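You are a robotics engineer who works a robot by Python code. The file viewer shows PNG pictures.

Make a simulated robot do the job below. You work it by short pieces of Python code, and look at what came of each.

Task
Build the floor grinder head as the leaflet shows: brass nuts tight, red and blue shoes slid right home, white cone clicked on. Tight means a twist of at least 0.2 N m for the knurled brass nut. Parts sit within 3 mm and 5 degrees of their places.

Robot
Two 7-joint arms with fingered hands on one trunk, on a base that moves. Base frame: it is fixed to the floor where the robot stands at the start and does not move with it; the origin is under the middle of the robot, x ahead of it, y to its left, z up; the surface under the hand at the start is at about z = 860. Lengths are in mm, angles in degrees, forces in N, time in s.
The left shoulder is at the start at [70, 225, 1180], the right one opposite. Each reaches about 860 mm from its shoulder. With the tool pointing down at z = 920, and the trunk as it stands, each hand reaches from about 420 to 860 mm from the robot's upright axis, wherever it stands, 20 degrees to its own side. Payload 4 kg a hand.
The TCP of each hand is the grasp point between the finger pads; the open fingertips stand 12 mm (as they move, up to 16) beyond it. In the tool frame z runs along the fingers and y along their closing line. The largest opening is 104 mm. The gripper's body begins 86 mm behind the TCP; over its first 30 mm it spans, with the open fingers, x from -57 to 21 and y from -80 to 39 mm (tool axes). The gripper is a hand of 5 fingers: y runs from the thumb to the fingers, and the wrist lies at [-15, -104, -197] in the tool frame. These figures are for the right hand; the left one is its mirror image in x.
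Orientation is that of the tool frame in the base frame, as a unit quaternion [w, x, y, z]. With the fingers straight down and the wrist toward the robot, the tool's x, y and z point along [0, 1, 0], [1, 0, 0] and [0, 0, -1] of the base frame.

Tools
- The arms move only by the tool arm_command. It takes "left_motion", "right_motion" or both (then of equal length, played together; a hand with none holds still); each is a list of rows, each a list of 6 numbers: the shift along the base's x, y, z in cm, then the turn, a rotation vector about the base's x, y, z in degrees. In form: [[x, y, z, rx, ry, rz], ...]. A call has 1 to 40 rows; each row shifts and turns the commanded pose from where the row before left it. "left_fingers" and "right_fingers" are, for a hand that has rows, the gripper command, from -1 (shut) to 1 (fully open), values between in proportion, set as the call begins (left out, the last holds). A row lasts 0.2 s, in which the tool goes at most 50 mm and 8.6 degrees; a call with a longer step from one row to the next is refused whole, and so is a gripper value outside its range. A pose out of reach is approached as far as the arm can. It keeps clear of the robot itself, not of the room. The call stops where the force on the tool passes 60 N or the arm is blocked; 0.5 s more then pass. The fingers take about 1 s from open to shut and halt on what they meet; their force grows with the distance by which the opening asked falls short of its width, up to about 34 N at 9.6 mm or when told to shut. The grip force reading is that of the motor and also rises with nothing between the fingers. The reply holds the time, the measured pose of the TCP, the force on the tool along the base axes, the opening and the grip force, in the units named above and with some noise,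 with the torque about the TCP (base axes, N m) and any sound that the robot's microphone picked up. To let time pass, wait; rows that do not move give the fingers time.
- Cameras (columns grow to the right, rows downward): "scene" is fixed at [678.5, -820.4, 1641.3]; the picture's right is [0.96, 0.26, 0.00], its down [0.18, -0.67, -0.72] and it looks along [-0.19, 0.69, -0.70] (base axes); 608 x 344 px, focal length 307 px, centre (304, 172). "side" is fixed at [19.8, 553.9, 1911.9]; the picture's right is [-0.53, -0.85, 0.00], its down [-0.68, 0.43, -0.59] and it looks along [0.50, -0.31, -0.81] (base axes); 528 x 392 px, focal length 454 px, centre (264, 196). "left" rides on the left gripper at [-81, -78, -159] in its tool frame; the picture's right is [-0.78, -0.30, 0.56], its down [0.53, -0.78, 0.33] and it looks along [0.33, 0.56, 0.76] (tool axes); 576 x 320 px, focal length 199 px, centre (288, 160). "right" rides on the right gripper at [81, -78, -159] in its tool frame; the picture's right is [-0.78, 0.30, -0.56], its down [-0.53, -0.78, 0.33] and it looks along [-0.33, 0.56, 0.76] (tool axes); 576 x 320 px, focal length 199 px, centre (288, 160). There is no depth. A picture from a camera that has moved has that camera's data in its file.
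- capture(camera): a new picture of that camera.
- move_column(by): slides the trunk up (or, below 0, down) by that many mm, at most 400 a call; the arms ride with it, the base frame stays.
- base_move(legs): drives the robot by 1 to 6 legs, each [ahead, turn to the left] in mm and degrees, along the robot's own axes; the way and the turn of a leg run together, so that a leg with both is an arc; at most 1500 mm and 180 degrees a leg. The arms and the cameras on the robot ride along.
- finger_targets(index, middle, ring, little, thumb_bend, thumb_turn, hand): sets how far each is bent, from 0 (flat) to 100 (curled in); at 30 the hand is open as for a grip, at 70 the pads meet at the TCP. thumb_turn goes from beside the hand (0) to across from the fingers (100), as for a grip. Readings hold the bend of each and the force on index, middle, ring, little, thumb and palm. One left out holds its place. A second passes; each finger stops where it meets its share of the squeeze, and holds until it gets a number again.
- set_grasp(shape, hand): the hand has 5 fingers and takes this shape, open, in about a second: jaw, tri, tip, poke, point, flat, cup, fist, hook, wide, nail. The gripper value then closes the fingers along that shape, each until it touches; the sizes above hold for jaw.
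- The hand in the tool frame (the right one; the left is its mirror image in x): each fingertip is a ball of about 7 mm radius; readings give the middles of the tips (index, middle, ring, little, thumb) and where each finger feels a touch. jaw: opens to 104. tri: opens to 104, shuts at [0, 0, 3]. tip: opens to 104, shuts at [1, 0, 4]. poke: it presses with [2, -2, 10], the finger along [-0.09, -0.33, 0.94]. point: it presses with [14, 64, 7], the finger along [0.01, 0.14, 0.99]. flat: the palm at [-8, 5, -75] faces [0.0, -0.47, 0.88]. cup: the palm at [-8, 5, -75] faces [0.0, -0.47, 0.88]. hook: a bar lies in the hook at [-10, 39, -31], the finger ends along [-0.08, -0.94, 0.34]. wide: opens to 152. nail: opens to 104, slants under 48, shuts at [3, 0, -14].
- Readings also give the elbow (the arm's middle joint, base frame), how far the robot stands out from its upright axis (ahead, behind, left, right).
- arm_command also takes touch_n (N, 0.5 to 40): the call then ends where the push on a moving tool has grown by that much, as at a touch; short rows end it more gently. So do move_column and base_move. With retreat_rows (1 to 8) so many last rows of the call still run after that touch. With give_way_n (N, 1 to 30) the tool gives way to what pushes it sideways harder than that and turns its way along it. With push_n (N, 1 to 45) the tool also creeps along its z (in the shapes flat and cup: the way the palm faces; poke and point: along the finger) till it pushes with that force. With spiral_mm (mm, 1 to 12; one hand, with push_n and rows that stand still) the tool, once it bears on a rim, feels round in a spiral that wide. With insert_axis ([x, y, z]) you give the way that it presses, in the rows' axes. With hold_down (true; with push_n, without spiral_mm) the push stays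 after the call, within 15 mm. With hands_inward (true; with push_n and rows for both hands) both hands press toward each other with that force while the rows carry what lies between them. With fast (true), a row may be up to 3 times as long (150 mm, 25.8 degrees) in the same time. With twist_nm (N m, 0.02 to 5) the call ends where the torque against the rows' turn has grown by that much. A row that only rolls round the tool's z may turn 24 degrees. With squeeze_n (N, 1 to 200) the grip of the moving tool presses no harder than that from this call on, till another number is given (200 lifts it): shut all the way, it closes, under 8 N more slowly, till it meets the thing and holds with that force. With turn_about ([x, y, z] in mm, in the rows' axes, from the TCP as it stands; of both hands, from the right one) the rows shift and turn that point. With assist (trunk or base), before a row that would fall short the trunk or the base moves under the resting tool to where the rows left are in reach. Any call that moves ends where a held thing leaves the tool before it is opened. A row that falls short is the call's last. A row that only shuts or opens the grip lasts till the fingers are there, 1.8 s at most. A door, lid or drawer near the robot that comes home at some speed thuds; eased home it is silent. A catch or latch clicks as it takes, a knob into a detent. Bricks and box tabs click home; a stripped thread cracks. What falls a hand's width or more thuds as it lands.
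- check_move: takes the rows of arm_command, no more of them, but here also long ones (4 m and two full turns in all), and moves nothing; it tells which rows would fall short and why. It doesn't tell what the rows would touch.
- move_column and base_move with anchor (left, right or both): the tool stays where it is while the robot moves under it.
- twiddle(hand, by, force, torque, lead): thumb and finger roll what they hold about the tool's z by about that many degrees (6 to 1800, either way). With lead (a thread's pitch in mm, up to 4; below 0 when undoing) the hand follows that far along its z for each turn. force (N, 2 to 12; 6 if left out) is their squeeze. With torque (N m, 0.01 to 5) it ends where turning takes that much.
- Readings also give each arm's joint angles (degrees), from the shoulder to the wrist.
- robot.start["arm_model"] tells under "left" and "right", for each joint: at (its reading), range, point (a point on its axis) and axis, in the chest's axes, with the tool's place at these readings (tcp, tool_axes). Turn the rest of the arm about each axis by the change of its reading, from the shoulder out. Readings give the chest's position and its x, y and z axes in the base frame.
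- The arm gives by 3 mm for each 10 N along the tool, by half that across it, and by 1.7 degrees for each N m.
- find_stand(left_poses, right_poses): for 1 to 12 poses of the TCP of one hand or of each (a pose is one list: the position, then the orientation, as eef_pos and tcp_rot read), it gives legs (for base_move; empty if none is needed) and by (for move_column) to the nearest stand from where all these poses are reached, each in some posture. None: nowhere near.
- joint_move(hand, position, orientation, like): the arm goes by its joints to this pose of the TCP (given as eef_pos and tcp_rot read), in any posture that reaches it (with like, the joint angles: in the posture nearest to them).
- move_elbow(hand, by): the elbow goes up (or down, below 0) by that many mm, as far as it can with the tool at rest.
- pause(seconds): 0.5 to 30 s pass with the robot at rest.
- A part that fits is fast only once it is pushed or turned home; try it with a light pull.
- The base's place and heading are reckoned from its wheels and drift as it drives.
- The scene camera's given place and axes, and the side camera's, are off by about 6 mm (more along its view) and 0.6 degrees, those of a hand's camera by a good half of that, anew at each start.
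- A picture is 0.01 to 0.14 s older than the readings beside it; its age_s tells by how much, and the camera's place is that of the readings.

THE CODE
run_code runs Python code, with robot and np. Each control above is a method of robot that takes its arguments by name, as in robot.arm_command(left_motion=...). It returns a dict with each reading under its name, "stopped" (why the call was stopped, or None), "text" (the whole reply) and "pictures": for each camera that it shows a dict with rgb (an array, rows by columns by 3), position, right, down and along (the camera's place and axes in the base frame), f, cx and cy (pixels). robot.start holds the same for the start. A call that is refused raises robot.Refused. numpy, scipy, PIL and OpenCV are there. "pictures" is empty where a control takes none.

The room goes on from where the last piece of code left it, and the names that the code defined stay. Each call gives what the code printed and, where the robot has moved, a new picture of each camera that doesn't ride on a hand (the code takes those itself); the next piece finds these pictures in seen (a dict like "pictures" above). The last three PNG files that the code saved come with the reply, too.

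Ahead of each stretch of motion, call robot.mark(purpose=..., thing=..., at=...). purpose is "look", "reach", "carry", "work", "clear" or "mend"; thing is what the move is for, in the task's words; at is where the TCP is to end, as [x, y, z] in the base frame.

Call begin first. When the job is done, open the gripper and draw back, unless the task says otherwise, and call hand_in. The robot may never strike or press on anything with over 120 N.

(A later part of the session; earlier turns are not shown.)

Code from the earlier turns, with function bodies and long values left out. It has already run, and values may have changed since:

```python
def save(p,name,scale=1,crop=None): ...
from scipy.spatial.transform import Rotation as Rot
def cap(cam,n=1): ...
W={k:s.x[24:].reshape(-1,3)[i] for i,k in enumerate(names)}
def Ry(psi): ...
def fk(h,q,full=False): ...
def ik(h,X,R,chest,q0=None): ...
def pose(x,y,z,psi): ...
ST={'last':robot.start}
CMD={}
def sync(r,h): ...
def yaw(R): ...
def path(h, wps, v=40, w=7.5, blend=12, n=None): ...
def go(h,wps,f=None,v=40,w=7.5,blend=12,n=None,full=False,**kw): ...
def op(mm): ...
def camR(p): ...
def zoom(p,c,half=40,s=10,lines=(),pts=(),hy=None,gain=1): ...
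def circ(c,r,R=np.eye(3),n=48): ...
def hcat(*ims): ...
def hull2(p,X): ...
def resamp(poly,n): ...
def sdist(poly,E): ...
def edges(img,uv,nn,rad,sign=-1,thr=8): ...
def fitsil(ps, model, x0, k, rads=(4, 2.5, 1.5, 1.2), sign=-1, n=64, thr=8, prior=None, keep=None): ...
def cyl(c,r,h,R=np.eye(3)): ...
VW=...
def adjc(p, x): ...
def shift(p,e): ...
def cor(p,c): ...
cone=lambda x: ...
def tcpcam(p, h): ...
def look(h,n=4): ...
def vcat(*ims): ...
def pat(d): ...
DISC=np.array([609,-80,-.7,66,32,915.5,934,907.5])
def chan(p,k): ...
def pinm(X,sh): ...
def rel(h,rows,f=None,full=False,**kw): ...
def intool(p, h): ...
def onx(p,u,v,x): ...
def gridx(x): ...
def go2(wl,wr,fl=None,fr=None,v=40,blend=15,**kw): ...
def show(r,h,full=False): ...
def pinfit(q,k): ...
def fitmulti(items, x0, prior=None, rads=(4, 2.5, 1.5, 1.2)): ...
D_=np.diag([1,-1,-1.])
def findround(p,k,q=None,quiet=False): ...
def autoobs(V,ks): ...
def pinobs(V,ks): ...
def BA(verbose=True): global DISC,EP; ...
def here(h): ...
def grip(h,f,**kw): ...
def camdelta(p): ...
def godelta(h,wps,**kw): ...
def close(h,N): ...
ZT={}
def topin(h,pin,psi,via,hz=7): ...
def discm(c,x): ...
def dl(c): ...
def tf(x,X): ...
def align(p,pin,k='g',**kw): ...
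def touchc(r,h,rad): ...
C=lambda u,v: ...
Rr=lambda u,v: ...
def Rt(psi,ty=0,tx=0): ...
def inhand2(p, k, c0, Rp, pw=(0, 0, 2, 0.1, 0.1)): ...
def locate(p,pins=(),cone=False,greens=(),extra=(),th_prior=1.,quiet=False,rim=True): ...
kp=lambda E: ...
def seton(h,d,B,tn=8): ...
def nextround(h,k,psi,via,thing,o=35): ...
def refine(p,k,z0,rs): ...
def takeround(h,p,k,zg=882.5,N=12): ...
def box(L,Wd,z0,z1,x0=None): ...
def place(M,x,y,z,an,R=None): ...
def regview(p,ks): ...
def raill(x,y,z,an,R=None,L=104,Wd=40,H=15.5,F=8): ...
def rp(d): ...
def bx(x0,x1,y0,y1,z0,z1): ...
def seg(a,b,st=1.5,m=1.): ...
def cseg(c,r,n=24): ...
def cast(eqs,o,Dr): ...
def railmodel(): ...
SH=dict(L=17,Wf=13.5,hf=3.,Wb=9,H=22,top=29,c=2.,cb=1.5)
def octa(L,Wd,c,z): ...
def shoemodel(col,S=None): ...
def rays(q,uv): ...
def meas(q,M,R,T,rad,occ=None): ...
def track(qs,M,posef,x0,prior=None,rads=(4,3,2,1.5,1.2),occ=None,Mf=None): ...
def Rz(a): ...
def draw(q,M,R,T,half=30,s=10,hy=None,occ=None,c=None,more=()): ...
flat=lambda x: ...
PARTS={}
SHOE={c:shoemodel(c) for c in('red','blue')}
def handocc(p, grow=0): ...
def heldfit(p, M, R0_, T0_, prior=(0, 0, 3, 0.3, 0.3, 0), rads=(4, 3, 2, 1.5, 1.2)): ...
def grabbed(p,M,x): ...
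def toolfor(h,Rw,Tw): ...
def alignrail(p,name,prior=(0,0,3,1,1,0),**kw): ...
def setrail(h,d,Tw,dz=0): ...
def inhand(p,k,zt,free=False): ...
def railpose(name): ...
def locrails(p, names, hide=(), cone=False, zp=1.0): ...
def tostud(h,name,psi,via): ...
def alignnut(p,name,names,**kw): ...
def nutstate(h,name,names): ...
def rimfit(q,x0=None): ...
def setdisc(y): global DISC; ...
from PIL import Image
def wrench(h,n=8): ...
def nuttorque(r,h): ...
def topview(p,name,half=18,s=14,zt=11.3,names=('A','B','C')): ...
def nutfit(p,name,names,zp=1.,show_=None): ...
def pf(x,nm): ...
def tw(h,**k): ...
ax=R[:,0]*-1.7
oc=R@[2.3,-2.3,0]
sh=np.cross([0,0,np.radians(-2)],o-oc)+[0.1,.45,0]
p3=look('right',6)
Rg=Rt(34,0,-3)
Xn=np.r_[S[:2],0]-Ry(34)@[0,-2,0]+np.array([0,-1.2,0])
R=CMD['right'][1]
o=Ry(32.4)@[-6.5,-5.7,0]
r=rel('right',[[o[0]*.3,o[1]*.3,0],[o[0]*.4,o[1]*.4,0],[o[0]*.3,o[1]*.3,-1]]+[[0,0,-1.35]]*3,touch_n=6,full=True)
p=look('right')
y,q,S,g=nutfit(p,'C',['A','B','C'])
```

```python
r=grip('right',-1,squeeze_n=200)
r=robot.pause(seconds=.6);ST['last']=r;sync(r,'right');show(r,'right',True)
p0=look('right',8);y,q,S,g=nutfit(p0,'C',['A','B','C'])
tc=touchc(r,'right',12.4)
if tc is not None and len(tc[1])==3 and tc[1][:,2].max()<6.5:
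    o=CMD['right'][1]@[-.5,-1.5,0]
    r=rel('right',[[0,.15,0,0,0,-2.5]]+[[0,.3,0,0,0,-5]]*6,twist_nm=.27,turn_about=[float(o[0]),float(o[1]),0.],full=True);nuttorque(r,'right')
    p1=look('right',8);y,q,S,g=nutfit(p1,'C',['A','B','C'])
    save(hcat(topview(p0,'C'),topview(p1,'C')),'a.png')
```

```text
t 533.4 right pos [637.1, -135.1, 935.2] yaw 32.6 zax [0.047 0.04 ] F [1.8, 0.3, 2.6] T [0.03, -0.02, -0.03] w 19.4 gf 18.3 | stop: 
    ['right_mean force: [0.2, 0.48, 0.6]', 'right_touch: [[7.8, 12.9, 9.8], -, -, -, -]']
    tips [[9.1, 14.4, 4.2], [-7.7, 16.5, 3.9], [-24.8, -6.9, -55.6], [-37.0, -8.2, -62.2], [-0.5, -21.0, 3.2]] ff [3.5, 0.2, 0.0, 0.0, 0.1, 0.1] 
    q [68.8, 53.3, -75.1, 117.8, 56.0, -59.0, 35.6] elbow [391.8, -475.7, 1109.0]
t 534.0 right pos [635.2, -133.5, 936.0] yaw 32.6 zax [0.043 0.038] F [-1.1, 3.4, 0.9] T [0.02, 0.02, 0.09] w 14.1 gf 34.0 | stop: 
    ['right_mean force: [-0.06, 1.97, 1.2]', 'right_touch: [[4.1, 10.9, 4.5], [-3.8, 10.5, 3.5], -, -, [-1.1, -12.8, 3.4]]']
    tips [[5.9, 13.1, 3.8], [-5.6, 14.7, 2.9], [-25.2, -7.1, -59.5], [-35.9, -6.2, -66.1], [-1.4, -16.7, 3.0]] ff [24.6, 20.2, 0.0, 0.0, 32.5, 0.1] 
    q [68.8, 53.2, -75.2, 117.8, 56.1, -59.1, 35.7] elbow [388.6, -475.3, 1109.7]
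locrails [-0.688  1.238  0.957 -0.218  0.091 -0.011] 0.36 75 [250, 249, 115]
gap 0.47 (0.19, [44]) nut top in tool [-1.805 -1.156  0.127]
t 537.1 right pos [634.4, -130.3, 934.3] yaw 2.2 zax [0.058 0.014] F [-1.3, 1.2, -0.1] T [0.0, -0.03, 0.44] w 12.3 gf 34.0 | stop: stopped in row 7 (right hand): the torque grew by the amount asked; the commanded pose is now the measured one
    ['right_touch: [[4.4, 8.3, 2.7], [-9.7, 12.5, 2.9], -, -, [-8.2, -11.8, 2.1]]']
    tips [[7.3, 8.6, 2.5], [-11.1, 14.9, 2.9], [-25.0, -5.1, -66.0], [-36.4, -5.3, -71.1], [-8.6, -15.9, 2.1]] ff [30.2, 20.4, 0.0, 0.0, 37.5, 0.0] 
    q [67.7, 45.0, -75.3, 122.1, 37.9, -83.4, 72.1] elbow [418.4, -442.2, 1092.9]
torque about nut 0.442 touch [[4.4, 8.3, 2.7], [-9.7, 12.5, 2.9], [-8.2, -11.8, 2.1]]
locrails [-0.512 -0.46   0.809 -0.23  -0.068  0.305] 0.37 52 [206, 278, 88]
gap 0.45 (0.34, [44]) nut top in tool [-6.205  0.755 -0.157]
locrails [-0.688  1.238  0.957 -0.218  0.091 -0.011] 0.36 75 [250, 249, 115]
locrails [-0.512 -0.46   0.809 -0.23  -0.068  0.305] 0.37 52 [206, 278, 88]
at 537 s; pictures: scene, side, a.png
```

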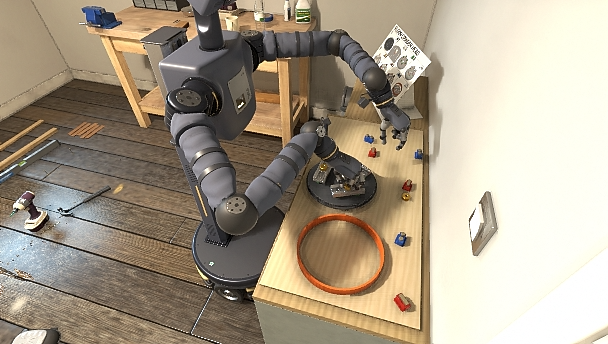

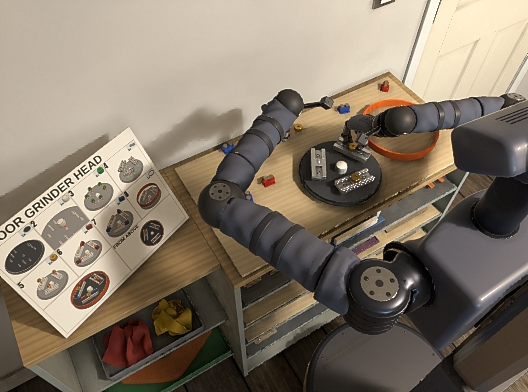

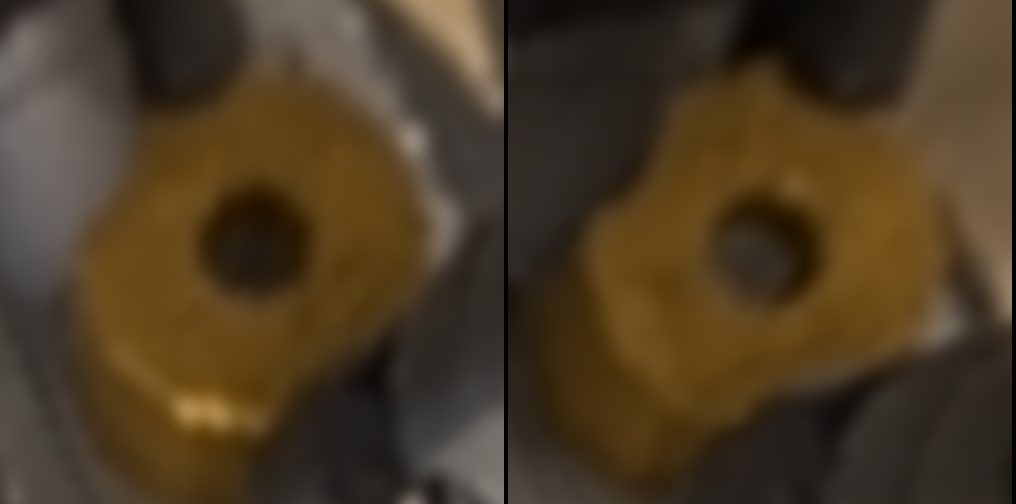

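```python
pS=cap('scene',3);pD=cap('side',3)
def redisc(dth=0):
    pS=cap('scene',3);pD=cap('side',3)
    a,b=rimfit(dict(VW[0]['q'],rgb=pS['rgb'])),rimfit(dict(VW[1]['q'],rgb=pD['rgb']));print(a,b)
    w=np.array([a[2][0],b[2][0]],float)**2;c=(a[0]*w[0]+b[0]*w[1])/w.sum();setdisc([*(c-DISC[:2]),dth]);print(DISC[:3])
redisc()
an=90+DISC[2]+8;Rg=Rt(an,0,-3.5);Xn=W['Ps3']-Ry(an)@[0,-2,0]+np.array([-.5,-1.2,0])
robot.mark(purpose='reach',thing='brass nut',at=[float(Xn[0]),float(Xn[1]),936.])
r=grip('right',op(40));X=here('right')
r=go('right',[((X[0],X[1],958),None),((Xn[0],Xn[1],960),Rg),((Xn[0],Xn[1],944),Rg)],v=25,blend=4,full=True)
p=look('right');y,q,S,g=nutfit(p,'A',['A','B','C']);print(camdelta(p))
save(zoom(q,S+[0,0,10],50,8,lines=[circ(S+[0,0,g],12.4),circ(S+[0,0,g+11],12.4)],gain=1.5),'b.png')
```

```text
(array([608.762, -75.653]), 0.13, [141]) (array([609.066, -76.079]), 0.11, [134])
[608.906 -75.855  -4.739]
t 538.6 right pos [637.7, -134.5, 936.3] yaw 1.5 zax [0.062 0.012] F [3.3, -7.9, 2.9] T [-0.1, 0.04, 0.24] w 40.2 gf 0.1 | stop: 
    ['right_mean force: [0.7, -2.29, 0.78]']
t 542.0 right pos [539.5, -65.1, 942.8] yaw 93.0 zax [-0.004  0.062] F [0.0, -0.5, -0.1] T [-0.02, 0.0, -0.02] w 42.1 gf 0.1 | stop: 
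    tips [[8.9, 26.7, 4.0], [-7.2, 27.9, 3.8], [-25.5, -6.5, -55.2], [-35.7, -8.9, -62.3], [0.3, -28.8, 3.0]] ff [0.1, 0.0, 0.1, 0.0, 0.0, 0.0] 
    q [70.5, 46.9, -74.8, 114.7, 98.5, -60.6, -32.0] elbow [415.1, -452.9, 1105.1]
locrails [ 0.625  1.85  -0.881  0.165  0.012 -0.148] 0.32 32 [167, 36, 50]
gap 1.16 (0.2, [49]) nut top in tool [-2.591 -7.027  8.906]
[-1.317 -2.994 -1.233]
at 542 s; pictures: scene, side, b.png
```

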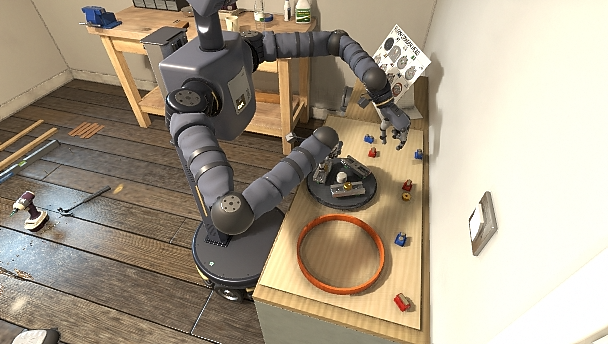

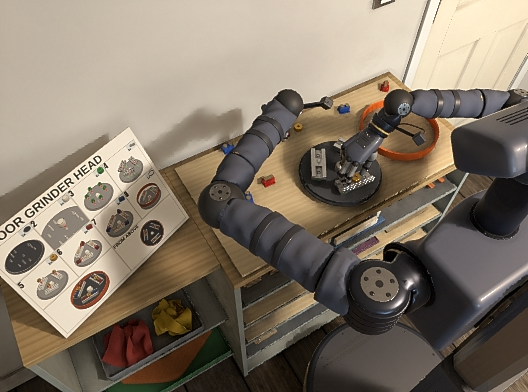

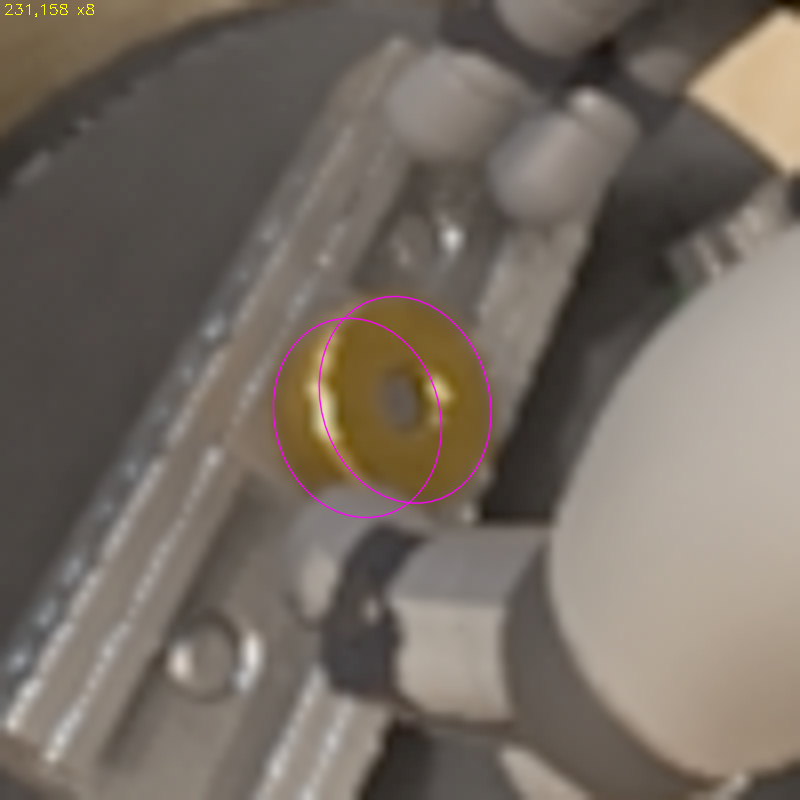

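```python
def onnut(h,p,S,g,tgt):
    T,R=tcpcam(p,h);d=R@(R.T@(S+[0,0,g+11]-T)-np.array(tgt));sync(ST['last'],h)
    return godelta(h,[((d[0],d[1],d[2]*.35),None),(d,None)],v=4,blend=1,touch_n=6,full=True)
robot.mark(purpose='work',thing='brass nut',at=[542.,-71.,935.5])
r=onnut('right',p,S,g,[-.5,-1.3,.15])
p=look('right');y,q,S,g=nutfit(p,'A',['A','B','C'])
```

```text
t 543.8 right pos [543.0, -71.4, 937.8] yaw 93.0 zax [-0.002  0.06 ] F [-0.3, -0.7, 1.8] T [-0.05, 0.02, -0.02] w 40.3 gf 0.0 | stop: stopped in row 5 (right hand): the force on the tool changed by as much as was asked; the commanded pose now l
    ['right_touch: [-, -, -, -, [-5.2, -30.4, 12.2]]']
    tips [[8.9, 26.7, 4.0], [-7.2, 27.9, 3.8], [-25.5, -6.5, -55.2], [-37.4, -8.9, -62.1], [0.3, -28.8, 3.0]] ff [0.0, 0.0, 0.0, 0.1, 2.5, 0.1] 
    q [69.7, 47.5, -74.7, 114.0, 98.6, -60.6, -33.4] elbow [412.3, -455.7, 1102.1]
locrails [ 0.23   1.564  0.33   0.486 -0.057 -0.148] 0.2 33 [123, 24, 71]
gap 1.07 (0.2, [64]) nut top in tool [-0.061 -0.728  3.454]
at 544 s; pictures: scene, side
```

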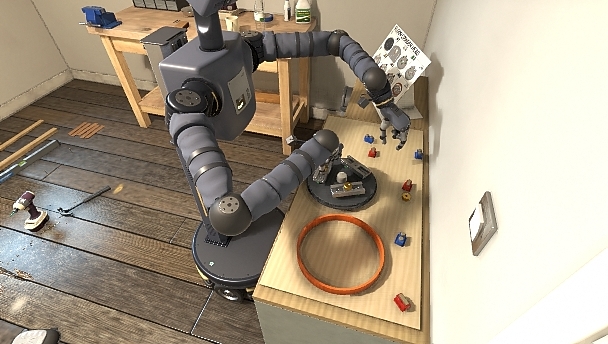

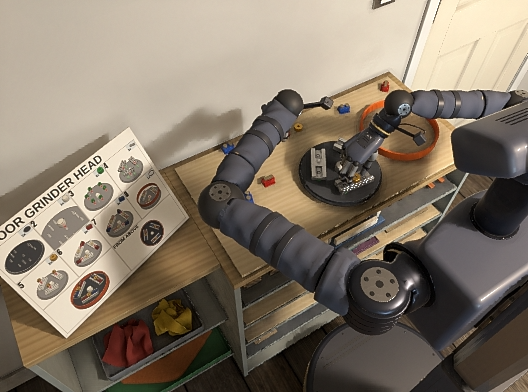

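```python
r=rel('right',[[0,0,0,0,0,-2],[0,0,0,0,0,-2],[0,0,-1],[0,0,-1],[0,0,-1.1]],f=op(32),touch_n=7,full=True)
p=look('right');y,q,S,g=nutfit(p,'A',['A','B','C'])
```

```text
t 545.0 right pos [543.0, -70.6, 937.0] yaw 89.9 zax [-0.002  0.054] F [-0.3, 0.1, 0.7] T [-0.03, -0.02, -0.01] w 31.3 gf 0.0 | stop: stopped in row 3 (right hand): the force on the tool changed by as much as was asked; the commanded pose now l
    ['right_touch: [-, -, -, -, [-6.3, -31.0, 9.7]]']
    tips [[8.7, 25.0, 4.2], [-7.2, 24.7, 4.0], [-23.8, -6.9, -55.7], [-35.8, -8.0, -63.1], [0.1, -27.3, 4.1]] ff [0.0, 0.0, 0.0, 0.1, 0.4, 0.0] 
    q [69.6, 48.1, -75.0, 115.2, 96.1, -59.4, -29.1] elbow [408.4, -457.7, 1100.1]
locrails [-0.248  0.209 -0.226  0.182 -0.01  -0.569] 0.26 31 [113, 20, 65]
gap 0.56 (0.29, [61]) nut top in tool [ 0.27  -0.655  1.709]
at 545 s; pictures: scene, side
```

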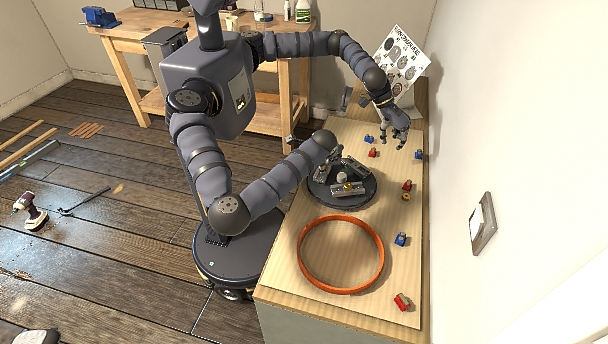

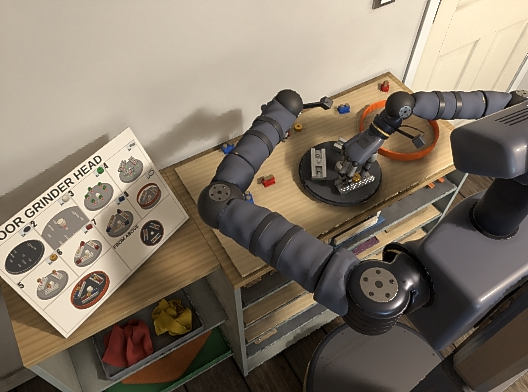

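```python
def gripnut(h,name,N=200):
    r=grip(h,-1,squeeze_n=N)
    r=robot.pause(seconds=.6);ST['last']=r;sync(r,h);show(r,h,True)
    p0=look(h,8);y,q,S,g=nutfit(p0,name,['A','B','C']);T,R=tcpcam(p0,h);c=R.T@(S+[0,0,g+11]-T)
    tc=touchc(r,h,12.4);ok=tc is not None and len(tc[1])==3 and tc[1][:,2].max()<6.5
    return ok,p0,c
def twistnut(h,name,p0,c,nm,n=6):
    o=CMD[h][1]@[c[0],c[1],0]
    r=rel(h,[[0,0,0,0,0,-2.5]]+[[0,0,0,0,0,-4.5]]*n,twist_nm=nm,turn_about=[float(o[0]),float(o[1]),0.],full=True);nuttorque(r,h)
    p1=look(h,8);nutfit(p1,name,['A','B','C']);save(hcat(topview(p0,name),topview(p1,name)),'a.png');return p1
r=rel('right',[[-.6,0,-1.2]])
ok,p0,c=gripnut('right','A');print(ok,c)
if ok and c[2]<1.5: p1=twistnut('right','A',p0,c,.25)
```

```text
t 545.5 right pos [543.2, -68.6, 936.3] yaw 89.2 zax [-0.002  0.054] F [0.5, 0.5, 1.1] T [0.01, 0.0, 0.01] w 31.7 gf 0.1 | stop: 
t 546.8 right pos [543.0, -68.1, 936.6] yaw 89.3 zax [-0.002  0.06 ] F [1.3, 1.6, 1.9] T [0.03, 0.02, 0.04] w 14.5 gf 34.1 | stop: 
    ['right_mean force: [0.41, 1.19, 3.08]', 'right_touch: [[7.5, 8.2, 3.7], [-6.1, 7.1, 3.5], -, -, [-0.1, -14.9, 2.6]]']
    tips [[7.9, 12.2, 3.8], [-8.0, 11.1, 4.1], [-24.9, -6.7, -57.2], [-36.5, -7.9, -64.4], [-0.6, -19.6, 3.6]] ff [12.8, 13.3, 0.0, 0.0, 21.7, 0.0] 
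    q [69.4, 48.1, -75.0, 115.5, 95.6, -58.8, -28.4] elbow [407.9, -455.0, 1104.2]
t 547.5 right pos [543.1, -68.8, 936.5] yaw 89.1 zax [-0.006  0.06 ] F [1.9, 0.6, 3.3] T [0.03, 0.06, -0.06] w 7.4 gf 33.9 | stop: 
    ['right_mean force: [1.92, 0.97, 3.88]', 'right_touch: [[9.6, 7.4, 5.2], [-5.7, 5.8, 3.8], -, -, [0.9, -15.9, 3.6]]']
    tips [[11.1, 11.2, 4.8], [-7.2, 9.5, 4.2], [-24.6, -7.3, -62.1], [-38.1, -5.8, -68.5], [-0.3, -19.2, 3.3]] ff [18.5, 14.1, 0.1, 0.0, 36.8, 0.0] 
    q [69.4, 48.2, -74.9, 115.4, 95.8, -58.8, -28.4] elbow [407.9, -455.0, 1104.2]
locrails [-1.867 -0.016 -1.378  0.689 -0.003  0.222] 0.2 30 [122, 2, 63]
gap 0.15 (0.39, [46]) nut top in tool [ 1.661 -3.015  2.523]
True [ 1.661 -3.015  2.523]
at 550 s; pictures: scene, side
```

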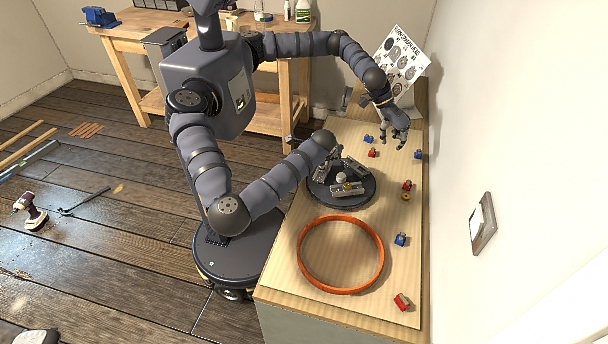

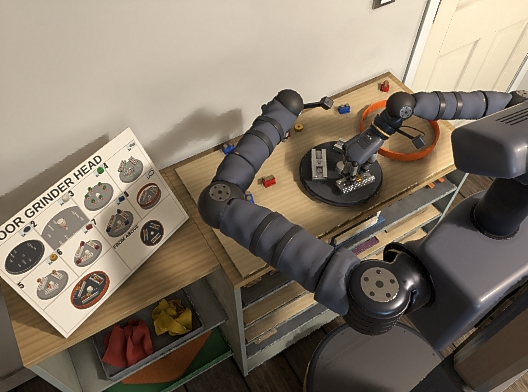

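```python
o=CMD['right'][1]@[1.2,-3.3,0]
r=rel('right',[[0,0,-.3,0,0,-2.5]]+[[-.2,0,-.1,0,0,-4.5]]*6,twist_nm=.3,turn_about=[float(o[0]),float(o[1]),0.],full=True);nuttorque(r,'right')
p1=look('right',8);nutfit(p1,'A',['A','B','C']);save(hcat(topview(p0,'A'),topview(p1,'A')),'a.png')
```

```text
t 554.2 right pos [543.2, -69.7, 935.7] yaw 60.2 zax [0.027 0.055] F [-0.2, 2.7, 4.9] T [0.12, -0.02, 0.25] w 7.2 gf 34.1 | stop: 
    ['right_touch: [[7.0, 6.2, 4.1], [-5.4, 6.9, 6.8], -, -, [-5.8, -13.6, 2.5]]']
    tips [[9.8, 9.0, 3.8], [-9.0, 10.1, 3.5], [-24.0, -4.4, -65.8], [-37.9, -4.7, -70.2], [-7.8, -17.4, 2.0]] ff [25.7, 13.1, 0.0, 0.0, 35.7, 0.0] 
    q [67.4, 51.6, -75.6, 127.6, 66.4, -56.1, 16.3] elbow [392.8, -468.1, 1099.6]
torque about nut 0.247 touch [[7.0, 6.2, 4.1], [-5.4, 6.9, 6.8], [-5.8, -13.6, 2.5]]
locrails [-1.793  0.204  0.16  -0.686  0.213  0.439] 0.37 47 [108, 27, 8]
gap -1.03 (0.4, [47]) nut top in tool [-0.069 -2.646  1.889]
locrails [-1.867 -0.016 -1.378  0.689 -0.003  0.222] 0.2 30 [122, 2, 63]
locrails [-1.793  0.204  0.16  -0.686  0.213  0.439] 0.37 47 [108, 27, 8]
at 554 s; pictures: scene, side, a.png
```

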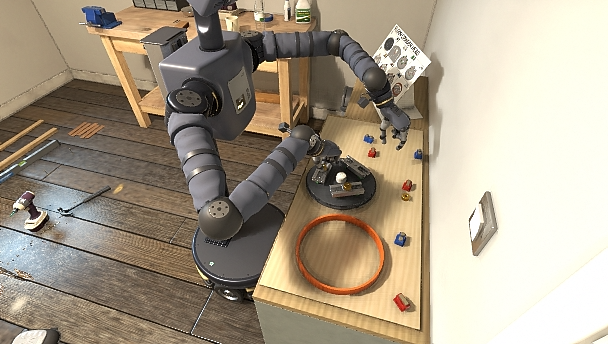

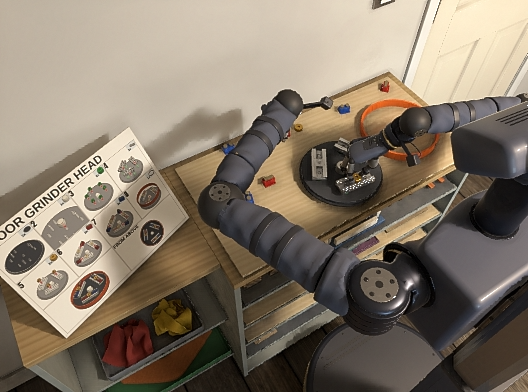

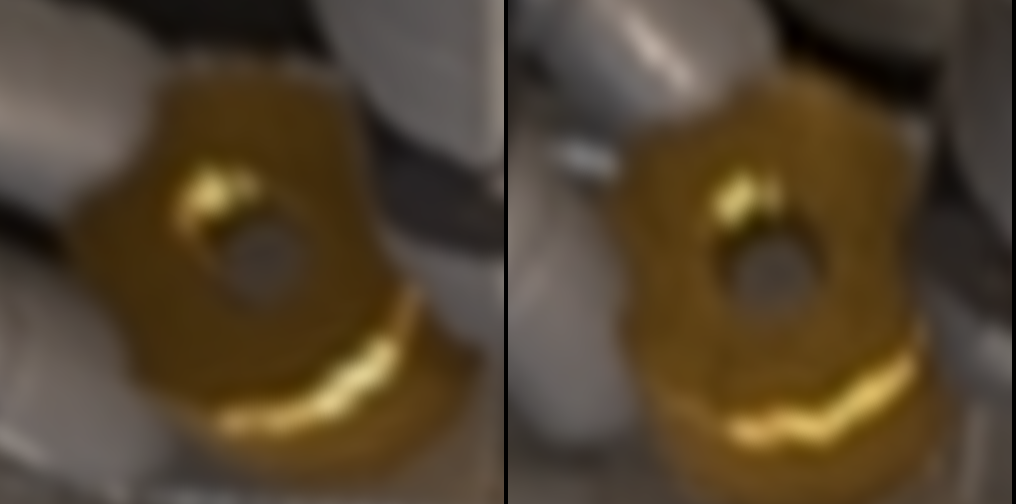

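```python
o=CMD['right'][1]@[-.5,-3,0];ex=CMD['right'][1][:,0]*.5
r=rel('right',[[ex[0],ex[1],.2,0,0,-4.5]]*4,twist_nm=.09,turn_about=[float(o[0]),float(o[1]),0.],full=True);nuttorque(r,'right')
p2=look('right',8);save(hcat(topview(p1,'A'),topview(p2,'A')),'a.png')
```

```text
t 555.2 right pos [543.6, -69.9, 935.4] yaw 55.0 zax [0.037 0.058] F [0.6, -0.6, 0.8] T [0.1, -0.06, 0.22] w 7.4 gf 34.4 | stop: stopped in row 3 (right hand): the torque grew by the amount asked; the commanded pose is now the measured one
    ['right_touch: [[7.4, 6.3, 4.4], [-6.6, 5.7, 6.6], -, -, [-6.4, -14.2, 0.9]]']
    tips [[9.8, 9.0, 3.8], [-9.5, 8.7, 3.0], [-25.2, -3.7, -66.7], [-39.8, -5.6, -70.2], [-9.2, -16.1, 1.0]] ff [31.4, 15.2, 0.1, 0.1, 37.1, 0.0] 
    q [66.5, 51.2, -75.2, 129.5, 60.6, -58.2, 24.4] elbow [390.7, -472.1, 1093.5]
torque about nut 0.220 touch [[7.4, 6.3, 4.4], [-6.6, 5.7, 6.6], [-6.4, -14.2, 0.9]]
locrails [-1.793  0.204  0.16  -0.686  0.213  0.439] 0.37 47 [108, 27, 8]
locrails [-1.079  0.545 -0.159 -0.987  0.781  0.45 ] 0.31 47 [107, 67, 0]
at 555 s; pictures: scene, side, a.png
```

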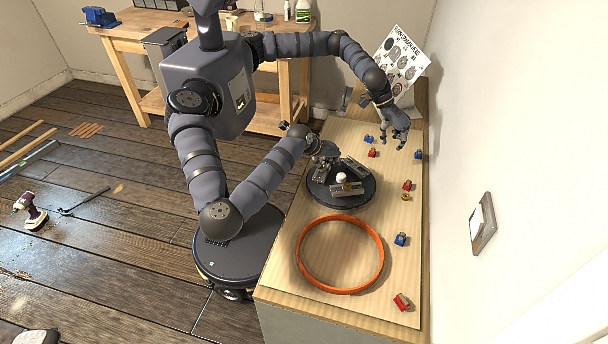

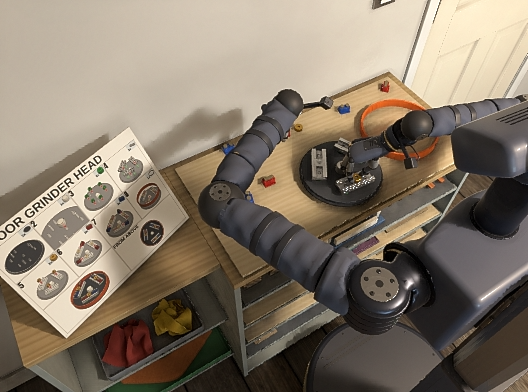

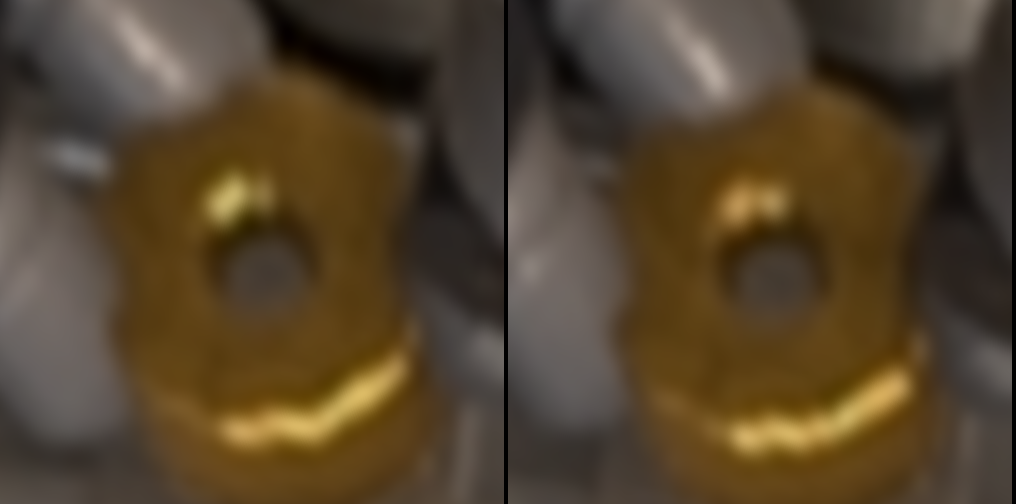

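```python
print(SH)
def chk(h,wps):
    rows,_=path(h,wps);r=robot.check_move(**{h+'_motion':rows});print(r['text'][:600])
sync(ST['last'],'left');sync(ST['last'],'right')
chk('left',[((826,-80,945),-22),((826,-80,881),None)])
chk('right',[((543,-70,975),None),((740,-330,975),41),((831,-442,950),41),((831,-442,888),41)])
p=look('left',6);q=cor(p,'left');Image.fromarray(p['rgb']).resize((1152,640),Image.BICUBIC).save('a.png')
save(hcat(*[draw(q,SHOE[k[:-1]],*flat(PARTS[k]),26,10) for k in('red2','blue2')]),'b.png')
print(findround(p,'nB'))
```

```text
{'L': 17.4, 'Wf': 13.6, 'hf': 3.4, 'Wb': 9, 'H': 17.5, 'top': 24, 'c': 2.0, 'cb': 1.5}
every row is in reach
left fingertips at the last pose, as now bent (base frame): [[850.0, -88.0, 876.0], [826.0, -69.0, 927.0], [829.0, -53.0, 935.0], [832.0, -41.0, 942.0], [803.0, -70.0, 877.0]]
right hand would fall short: row 14, 16 (row 14: joint 4 at its end (1 is at the shoulder); short by 8.0 mm and 0.0 degrees; no clear posture reaches the last pose from here; it does with the base 100.0 mm ahead and 0.0 to the left; it does with the tool turned by [-2.0, -30.0, 0.0] degrees about the base axes; with assist the robot looks for a place from which the rows are in reach)
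right fingertips at the last pose, as now bent (base frame): [[830.0, -429.0, 884.0], [843.0, -443.0, 885.0], [843.0, -464.0, 954.0], [851.0, -475.0, 958.0], [824.0, -459.0, 887.0]]
nB [825.78 -78.38  12.69] 0.15 [64]
(array([825.784, -78.385]), 0.15, 64)
at 555 s; pictures: scene, side, a.png, b.png
```

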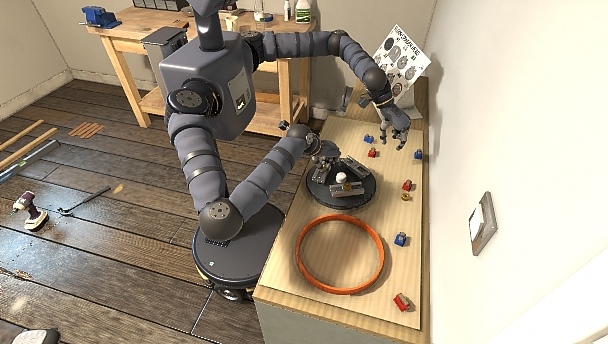

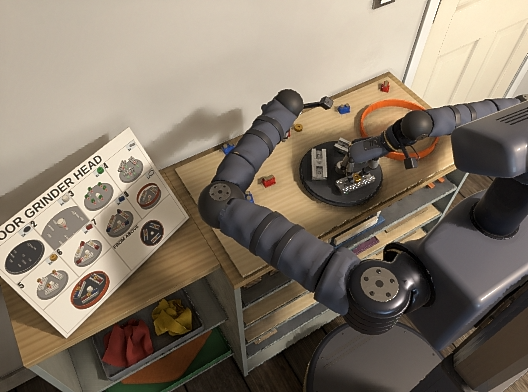

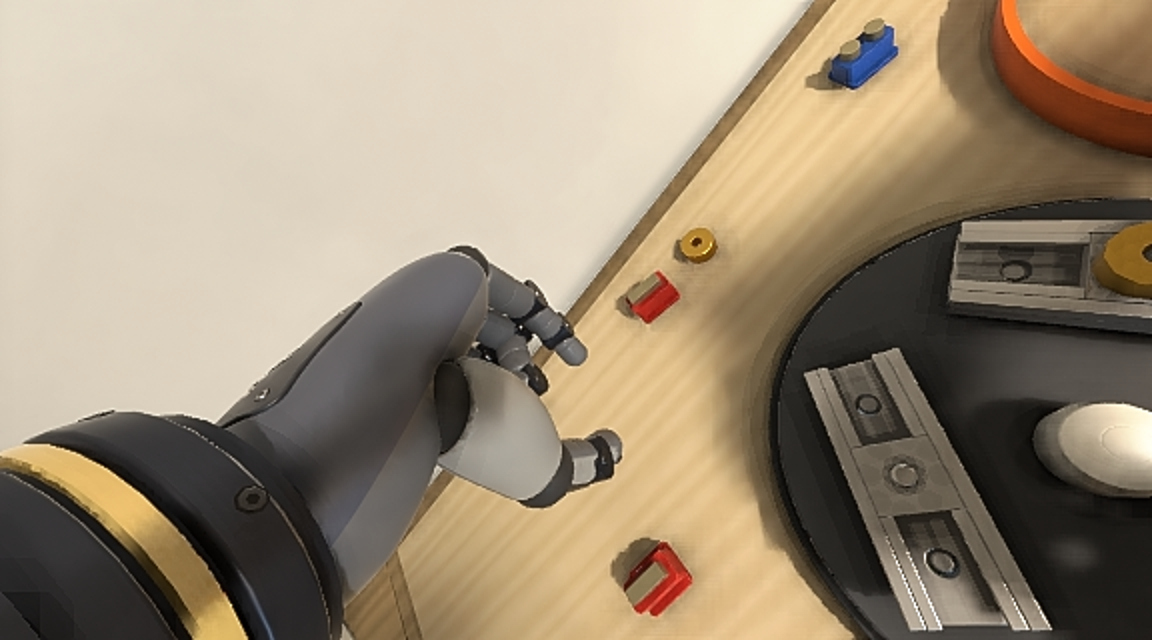

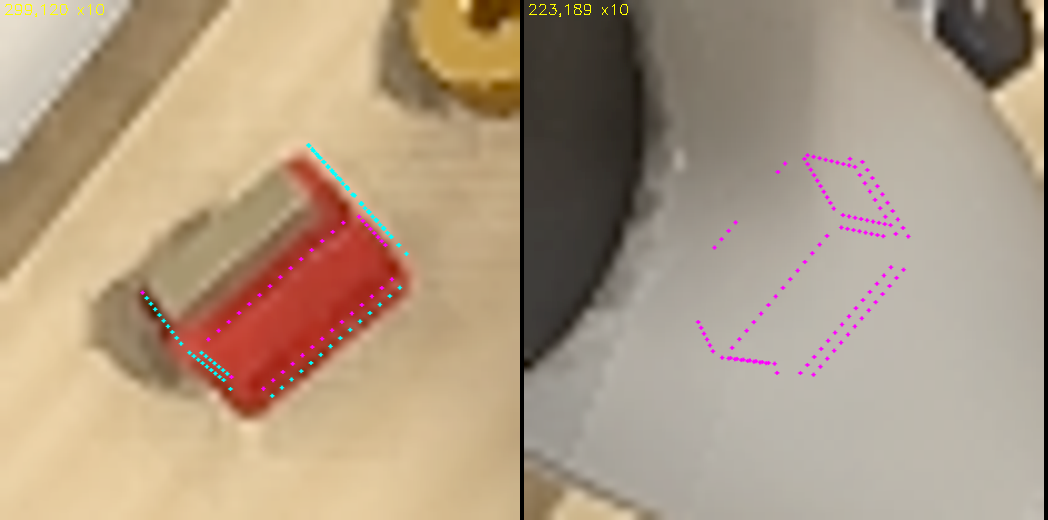

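```python
W['nB'][:2]=[826.2,-79.2]
robot.mark(purpose='clear',thing='brass nut',at=[720.,-330.,985.])
r=grip('right',op(38));sync(r,'left');X=here('right')
robot.mark(purpose='reach',thing='brass nut',at=[826.,-79.,882.])
r=go2([((*W['nB'][:2],955),-22),((*W['nB'][:2],915),None)],[((X[0],X[1],980),None),((720,-330,985),41)],fl=op(35),blend=10)
p=look('left');print(findround(p,'nB'),camdelta(p),tcpcam(p,'left')[0])
save(zoom(cor(p,'left'),W['nB'],70,5),'a.png')
```

```text
t 556.7 right pos [545.1, -71.6, 935.5] yaw 54.6 zax [0.04  0.052] F [4.7, -0.7, 4.2] T [-0.13, 0.02, 0.11] w 39.0 gf 0.1 | stop: 
    ['right_mean force: [1.75, -0.11, 1.3]']
t 559.7 left pos [826.7, -79.7, 913.9] yaw -21.8 zax [0. 0.] F [-0.7, 0.5, -0.3] T [0.03, 0.0, -0.01] w 35.8 gf 0.0 | stop: 
t 559.7 right pos [718.3, -328.8, 984.6] yaw 41.2 zax [-0.006  0.005] F [-0.2, 0.0, 0.3] T [0.0, -0.03, 0.03] w 39.3 gf 0.0 | stop: 
nB [824.79 -79.31  12.37] 0.17 [63]
(array([824.786, -79.313]), 0.17, 63) [ 1.387 -0.637  0.602] [825.313 -79.063 913.298]
at 560 s; pictures: scene, side, a.png
```

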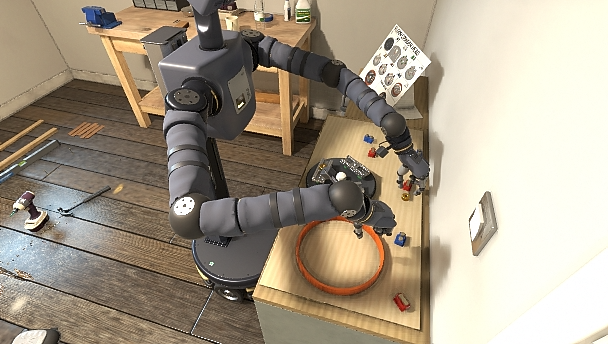

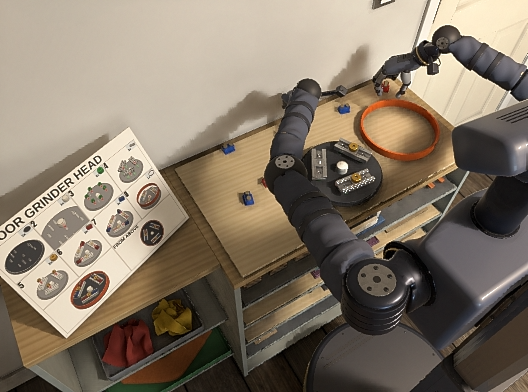

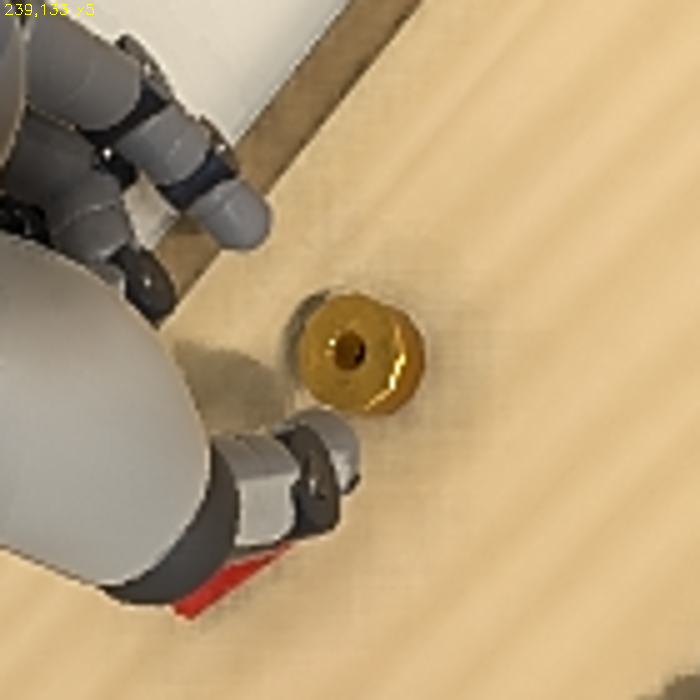

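```python
p=takeround('left',p,'nB',zg=882.2,N=10)
r=ST['last'];print(touchc(r,'left',12.4))
redisc()
if 8<r['left_gripper_width']<26 and r['left_finger_force']>5:
    p=tostud('left','B',150+DISC[2]-180,[])
    d,B=alignnut(p,'B',['A','B','C']);print(camdelta(p))
```

```text
nB [824.79 -79.31  12.37] 0.17 [63]
t 560.8 left pos [825.8, -78.0, 883.7] yaw -21.8 zax [0. 0.] F [-0.6, -0.2, 0.5] T [0.03, 0.02, -0.03] w 35.8 gf 0.0 | stop: 
t 562.3 left pos [826.1, -77.7, 883.6] yaw -21.8 zax [0. 0.] F [0.5, 0.3, -0.9] T [0.03, -0.03, 0.0] w 22.6 gf 10.0 | stop: 
    ['left_mean force: [0.07, -0.14, 0.07]', 'left_touch: [[-1.8, 13.0, 4.2], -, -, -, [-0.3, -10.8, 1.3]]']
    tips [[-1.0, 16.8, 4.1], [8.0, -4.0, -51.9], [24.9, -7.0, -60.6], [36.7, -6.3, -66.0], [-1.0, -17.2, 2.4]] ff [8.9, 0.0, 0.1, 0.0, 8.9, 0.1] 
    q [79.4, -3.8, -89.8, 42.4, 62.8, -50.0, 33.0] elbow [506.3, 185.5, 1122.4]
T [826.402 -76.286 883.568] held [-1.492  0.688  2.586  0.003  0.003] 0.16 [44]
(array([2.347, 1.314]), array([[ -1.8,  13. ,   4.2],
       [ -0.3, -10.8,   1.3]]))
(array([606.797, -76.085]), 0.2, [99]) (array([607.017, -76.718]), 0.15, [104])
[606.913 -76.417  -4.739]
t 564.4 left pos [645.1, -22.4, 951.0] yaw -35.0 zax [-0.001 -0.003] F [-0.3, -1.1, 0.6] T [0.01, -0.01, 0.01] w 22.6 gf 9.8 | stop: 
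held [-1.49   0.203  2.606  0.006  0.002] 0.48 [45] tilt [ 9.669 -1.363] touch mid [-0.15  0.95  3.1 ]
locrails [-0.545 -1.573  0.162 -0.292 -0.072 -0.534] 0.27 101 [270, 182, 264]
bottom [643.819 -25.382 937.782] to stud top [ 0.663  1.462 -5.561]
[ 0.575  1.586 -0.381]
at 564 s; pictures: scene, side, a.png
```

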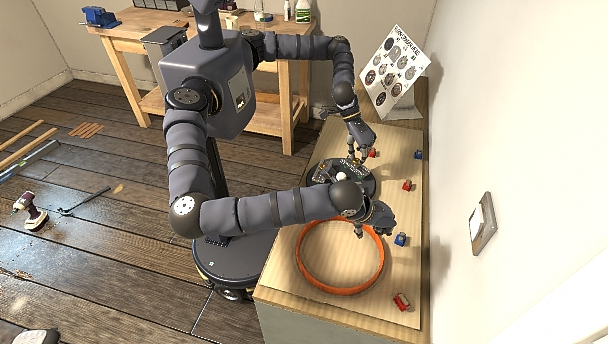

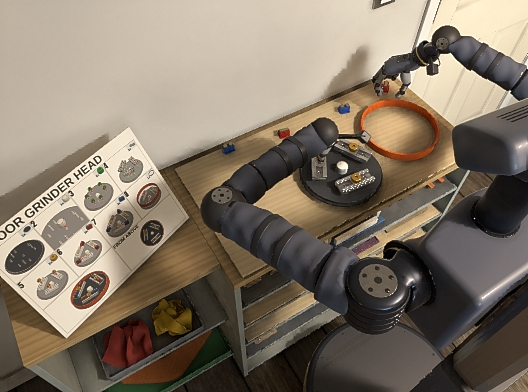

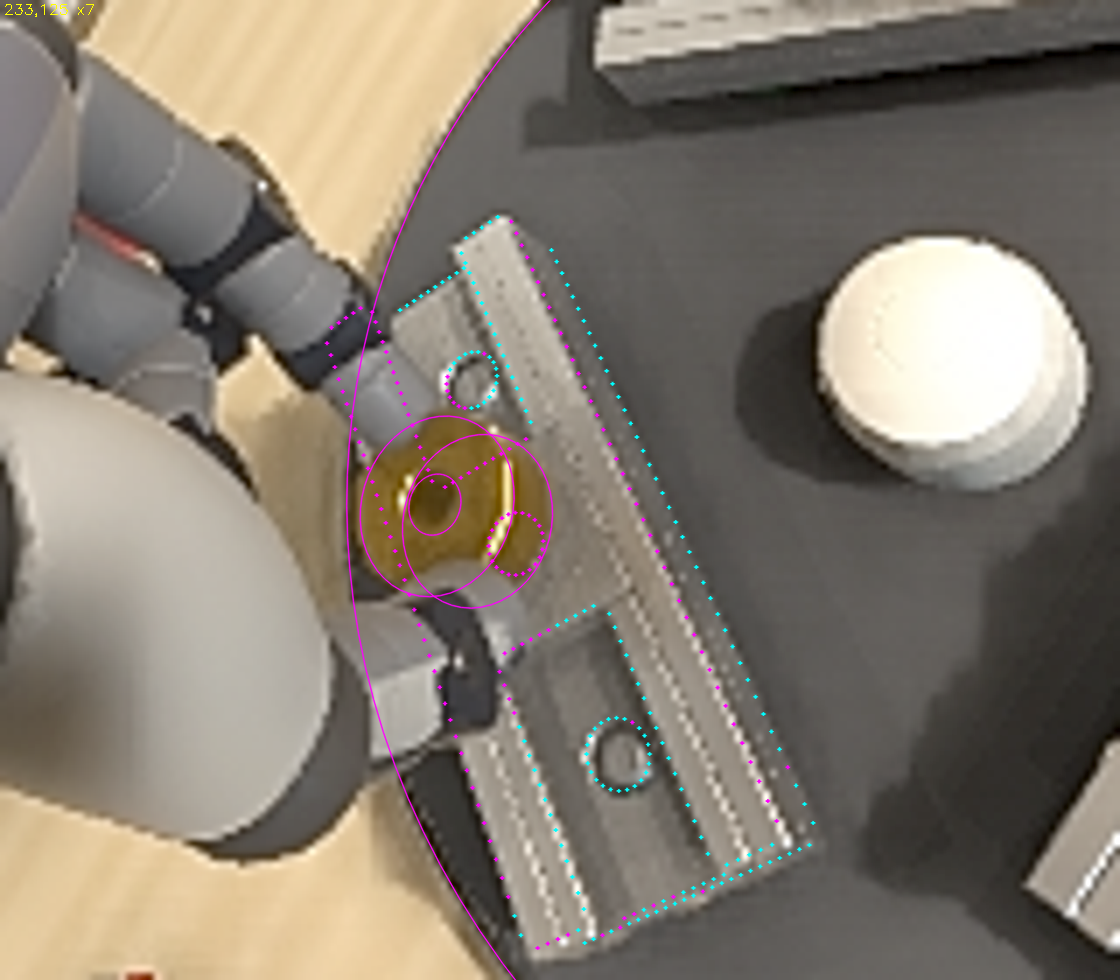

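```python
x,e,n,o=inhand(p,'n',ZT['left'],True);print(x,e,n)
Rx=Rot.from_rotvec(np.radians([x[3],x[4],0])).as_matrix()@D_
x0=inhand(p,'n',ZT['left'])[0]
ln=lambda x,R:[circ(x[:3],12.4,R),circ(x[:3]+R@[0,0,-11],12.4,R),circ(x[:3],4.2,R)]
save(hcat(zoom(o,(297,198),22,9,gain=1.2),zoom(o,(297,198),22,9,gain=1.2,lines=ln(x0,D_)),zoom(o,(297,198),22,9,gain=1.2,lines=ln(x,Rx))),'a.png');print(ST['last']['text'].split('left_touch')[1][:80],ST['last']['left_fingertips'])
```

```text
[-1.33   1.296  2.599  9.669 -1.363] 0.25 [45, 32]
: [[-0.8, 13.0, 3.7], -, -, -, [0.5, -11.1, 2.5]]
left_joint angles: [85.6, 25.6 [[0.2, 17.5, 4.0], [7.6, -2.9, -58.3], [25.0, -4.7, -65.6], [36.1, -4.9, -70.0], [-0.7, -16.4, 2.0]]
at 564 s; pictures: a.png
```

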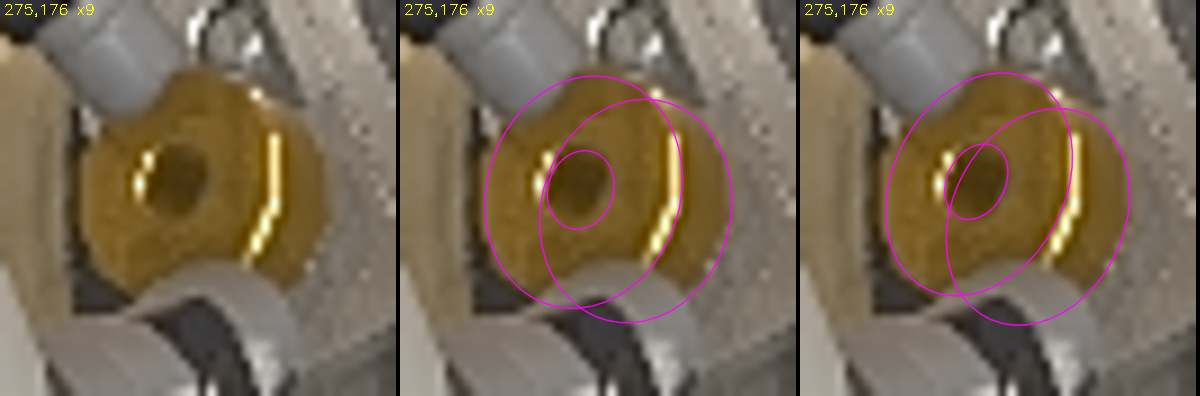

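```python
r=godelta('left',[((.2,1.9,-3),None),((.2,1.9,-13),None)],v=1.8,blend=0,touch_n=4,full=True)
p=look('left');d,B=alignnut(p,'B',['A','B','C'])
```

```text
t 566.5 left pos [644.6, -19.2, 944.7] yaw -35.0 zax [-0.001 -0.003] F [0.1, -0.9, 1.2] T [-0.04, 0.0, -0.01] w 22.7 gf 9.9 | stop: stopped in row 8 (left hand): the force on the tool changed by as much as was asked; the commanded pose now li
    ['left_touch: [[-1.0, 12.8, 2.3], -, -, -, [-0.5, -10.0, 1.3]]']
    tips [[0.2, 17.9, 3.4], [7.6, -2.9, -58.3], [25.0, -4.7, -65.6], [36.1, -4.9, -70.0], [-1.4, -16.6, 1.8]] ff [9.1, 0.1, 0.1, 0.0, 9.2, 0.0] 
    q [84.7, 26.1, -91.5, 105.2, 56.2, -62.1, 52.0] elbow [491.5, 351.8, 1158.0]
held [-2.231  0.768  2.603  0.003  0.001] 0.18 [45] tilt [ 4.037 -0.268] touch mid [-0.75  1.4   1.8 ]
locrails [ 0.286 -1.108  0.119 -0.137 -0.033 -0.64 ] 0.28 101 [265, 172, 258]
bottom [644.423 -23.168 930.819] to stud top [ 1.008 -0.43   1.479]
at 566 s; pictures: scene, side, a.png
```

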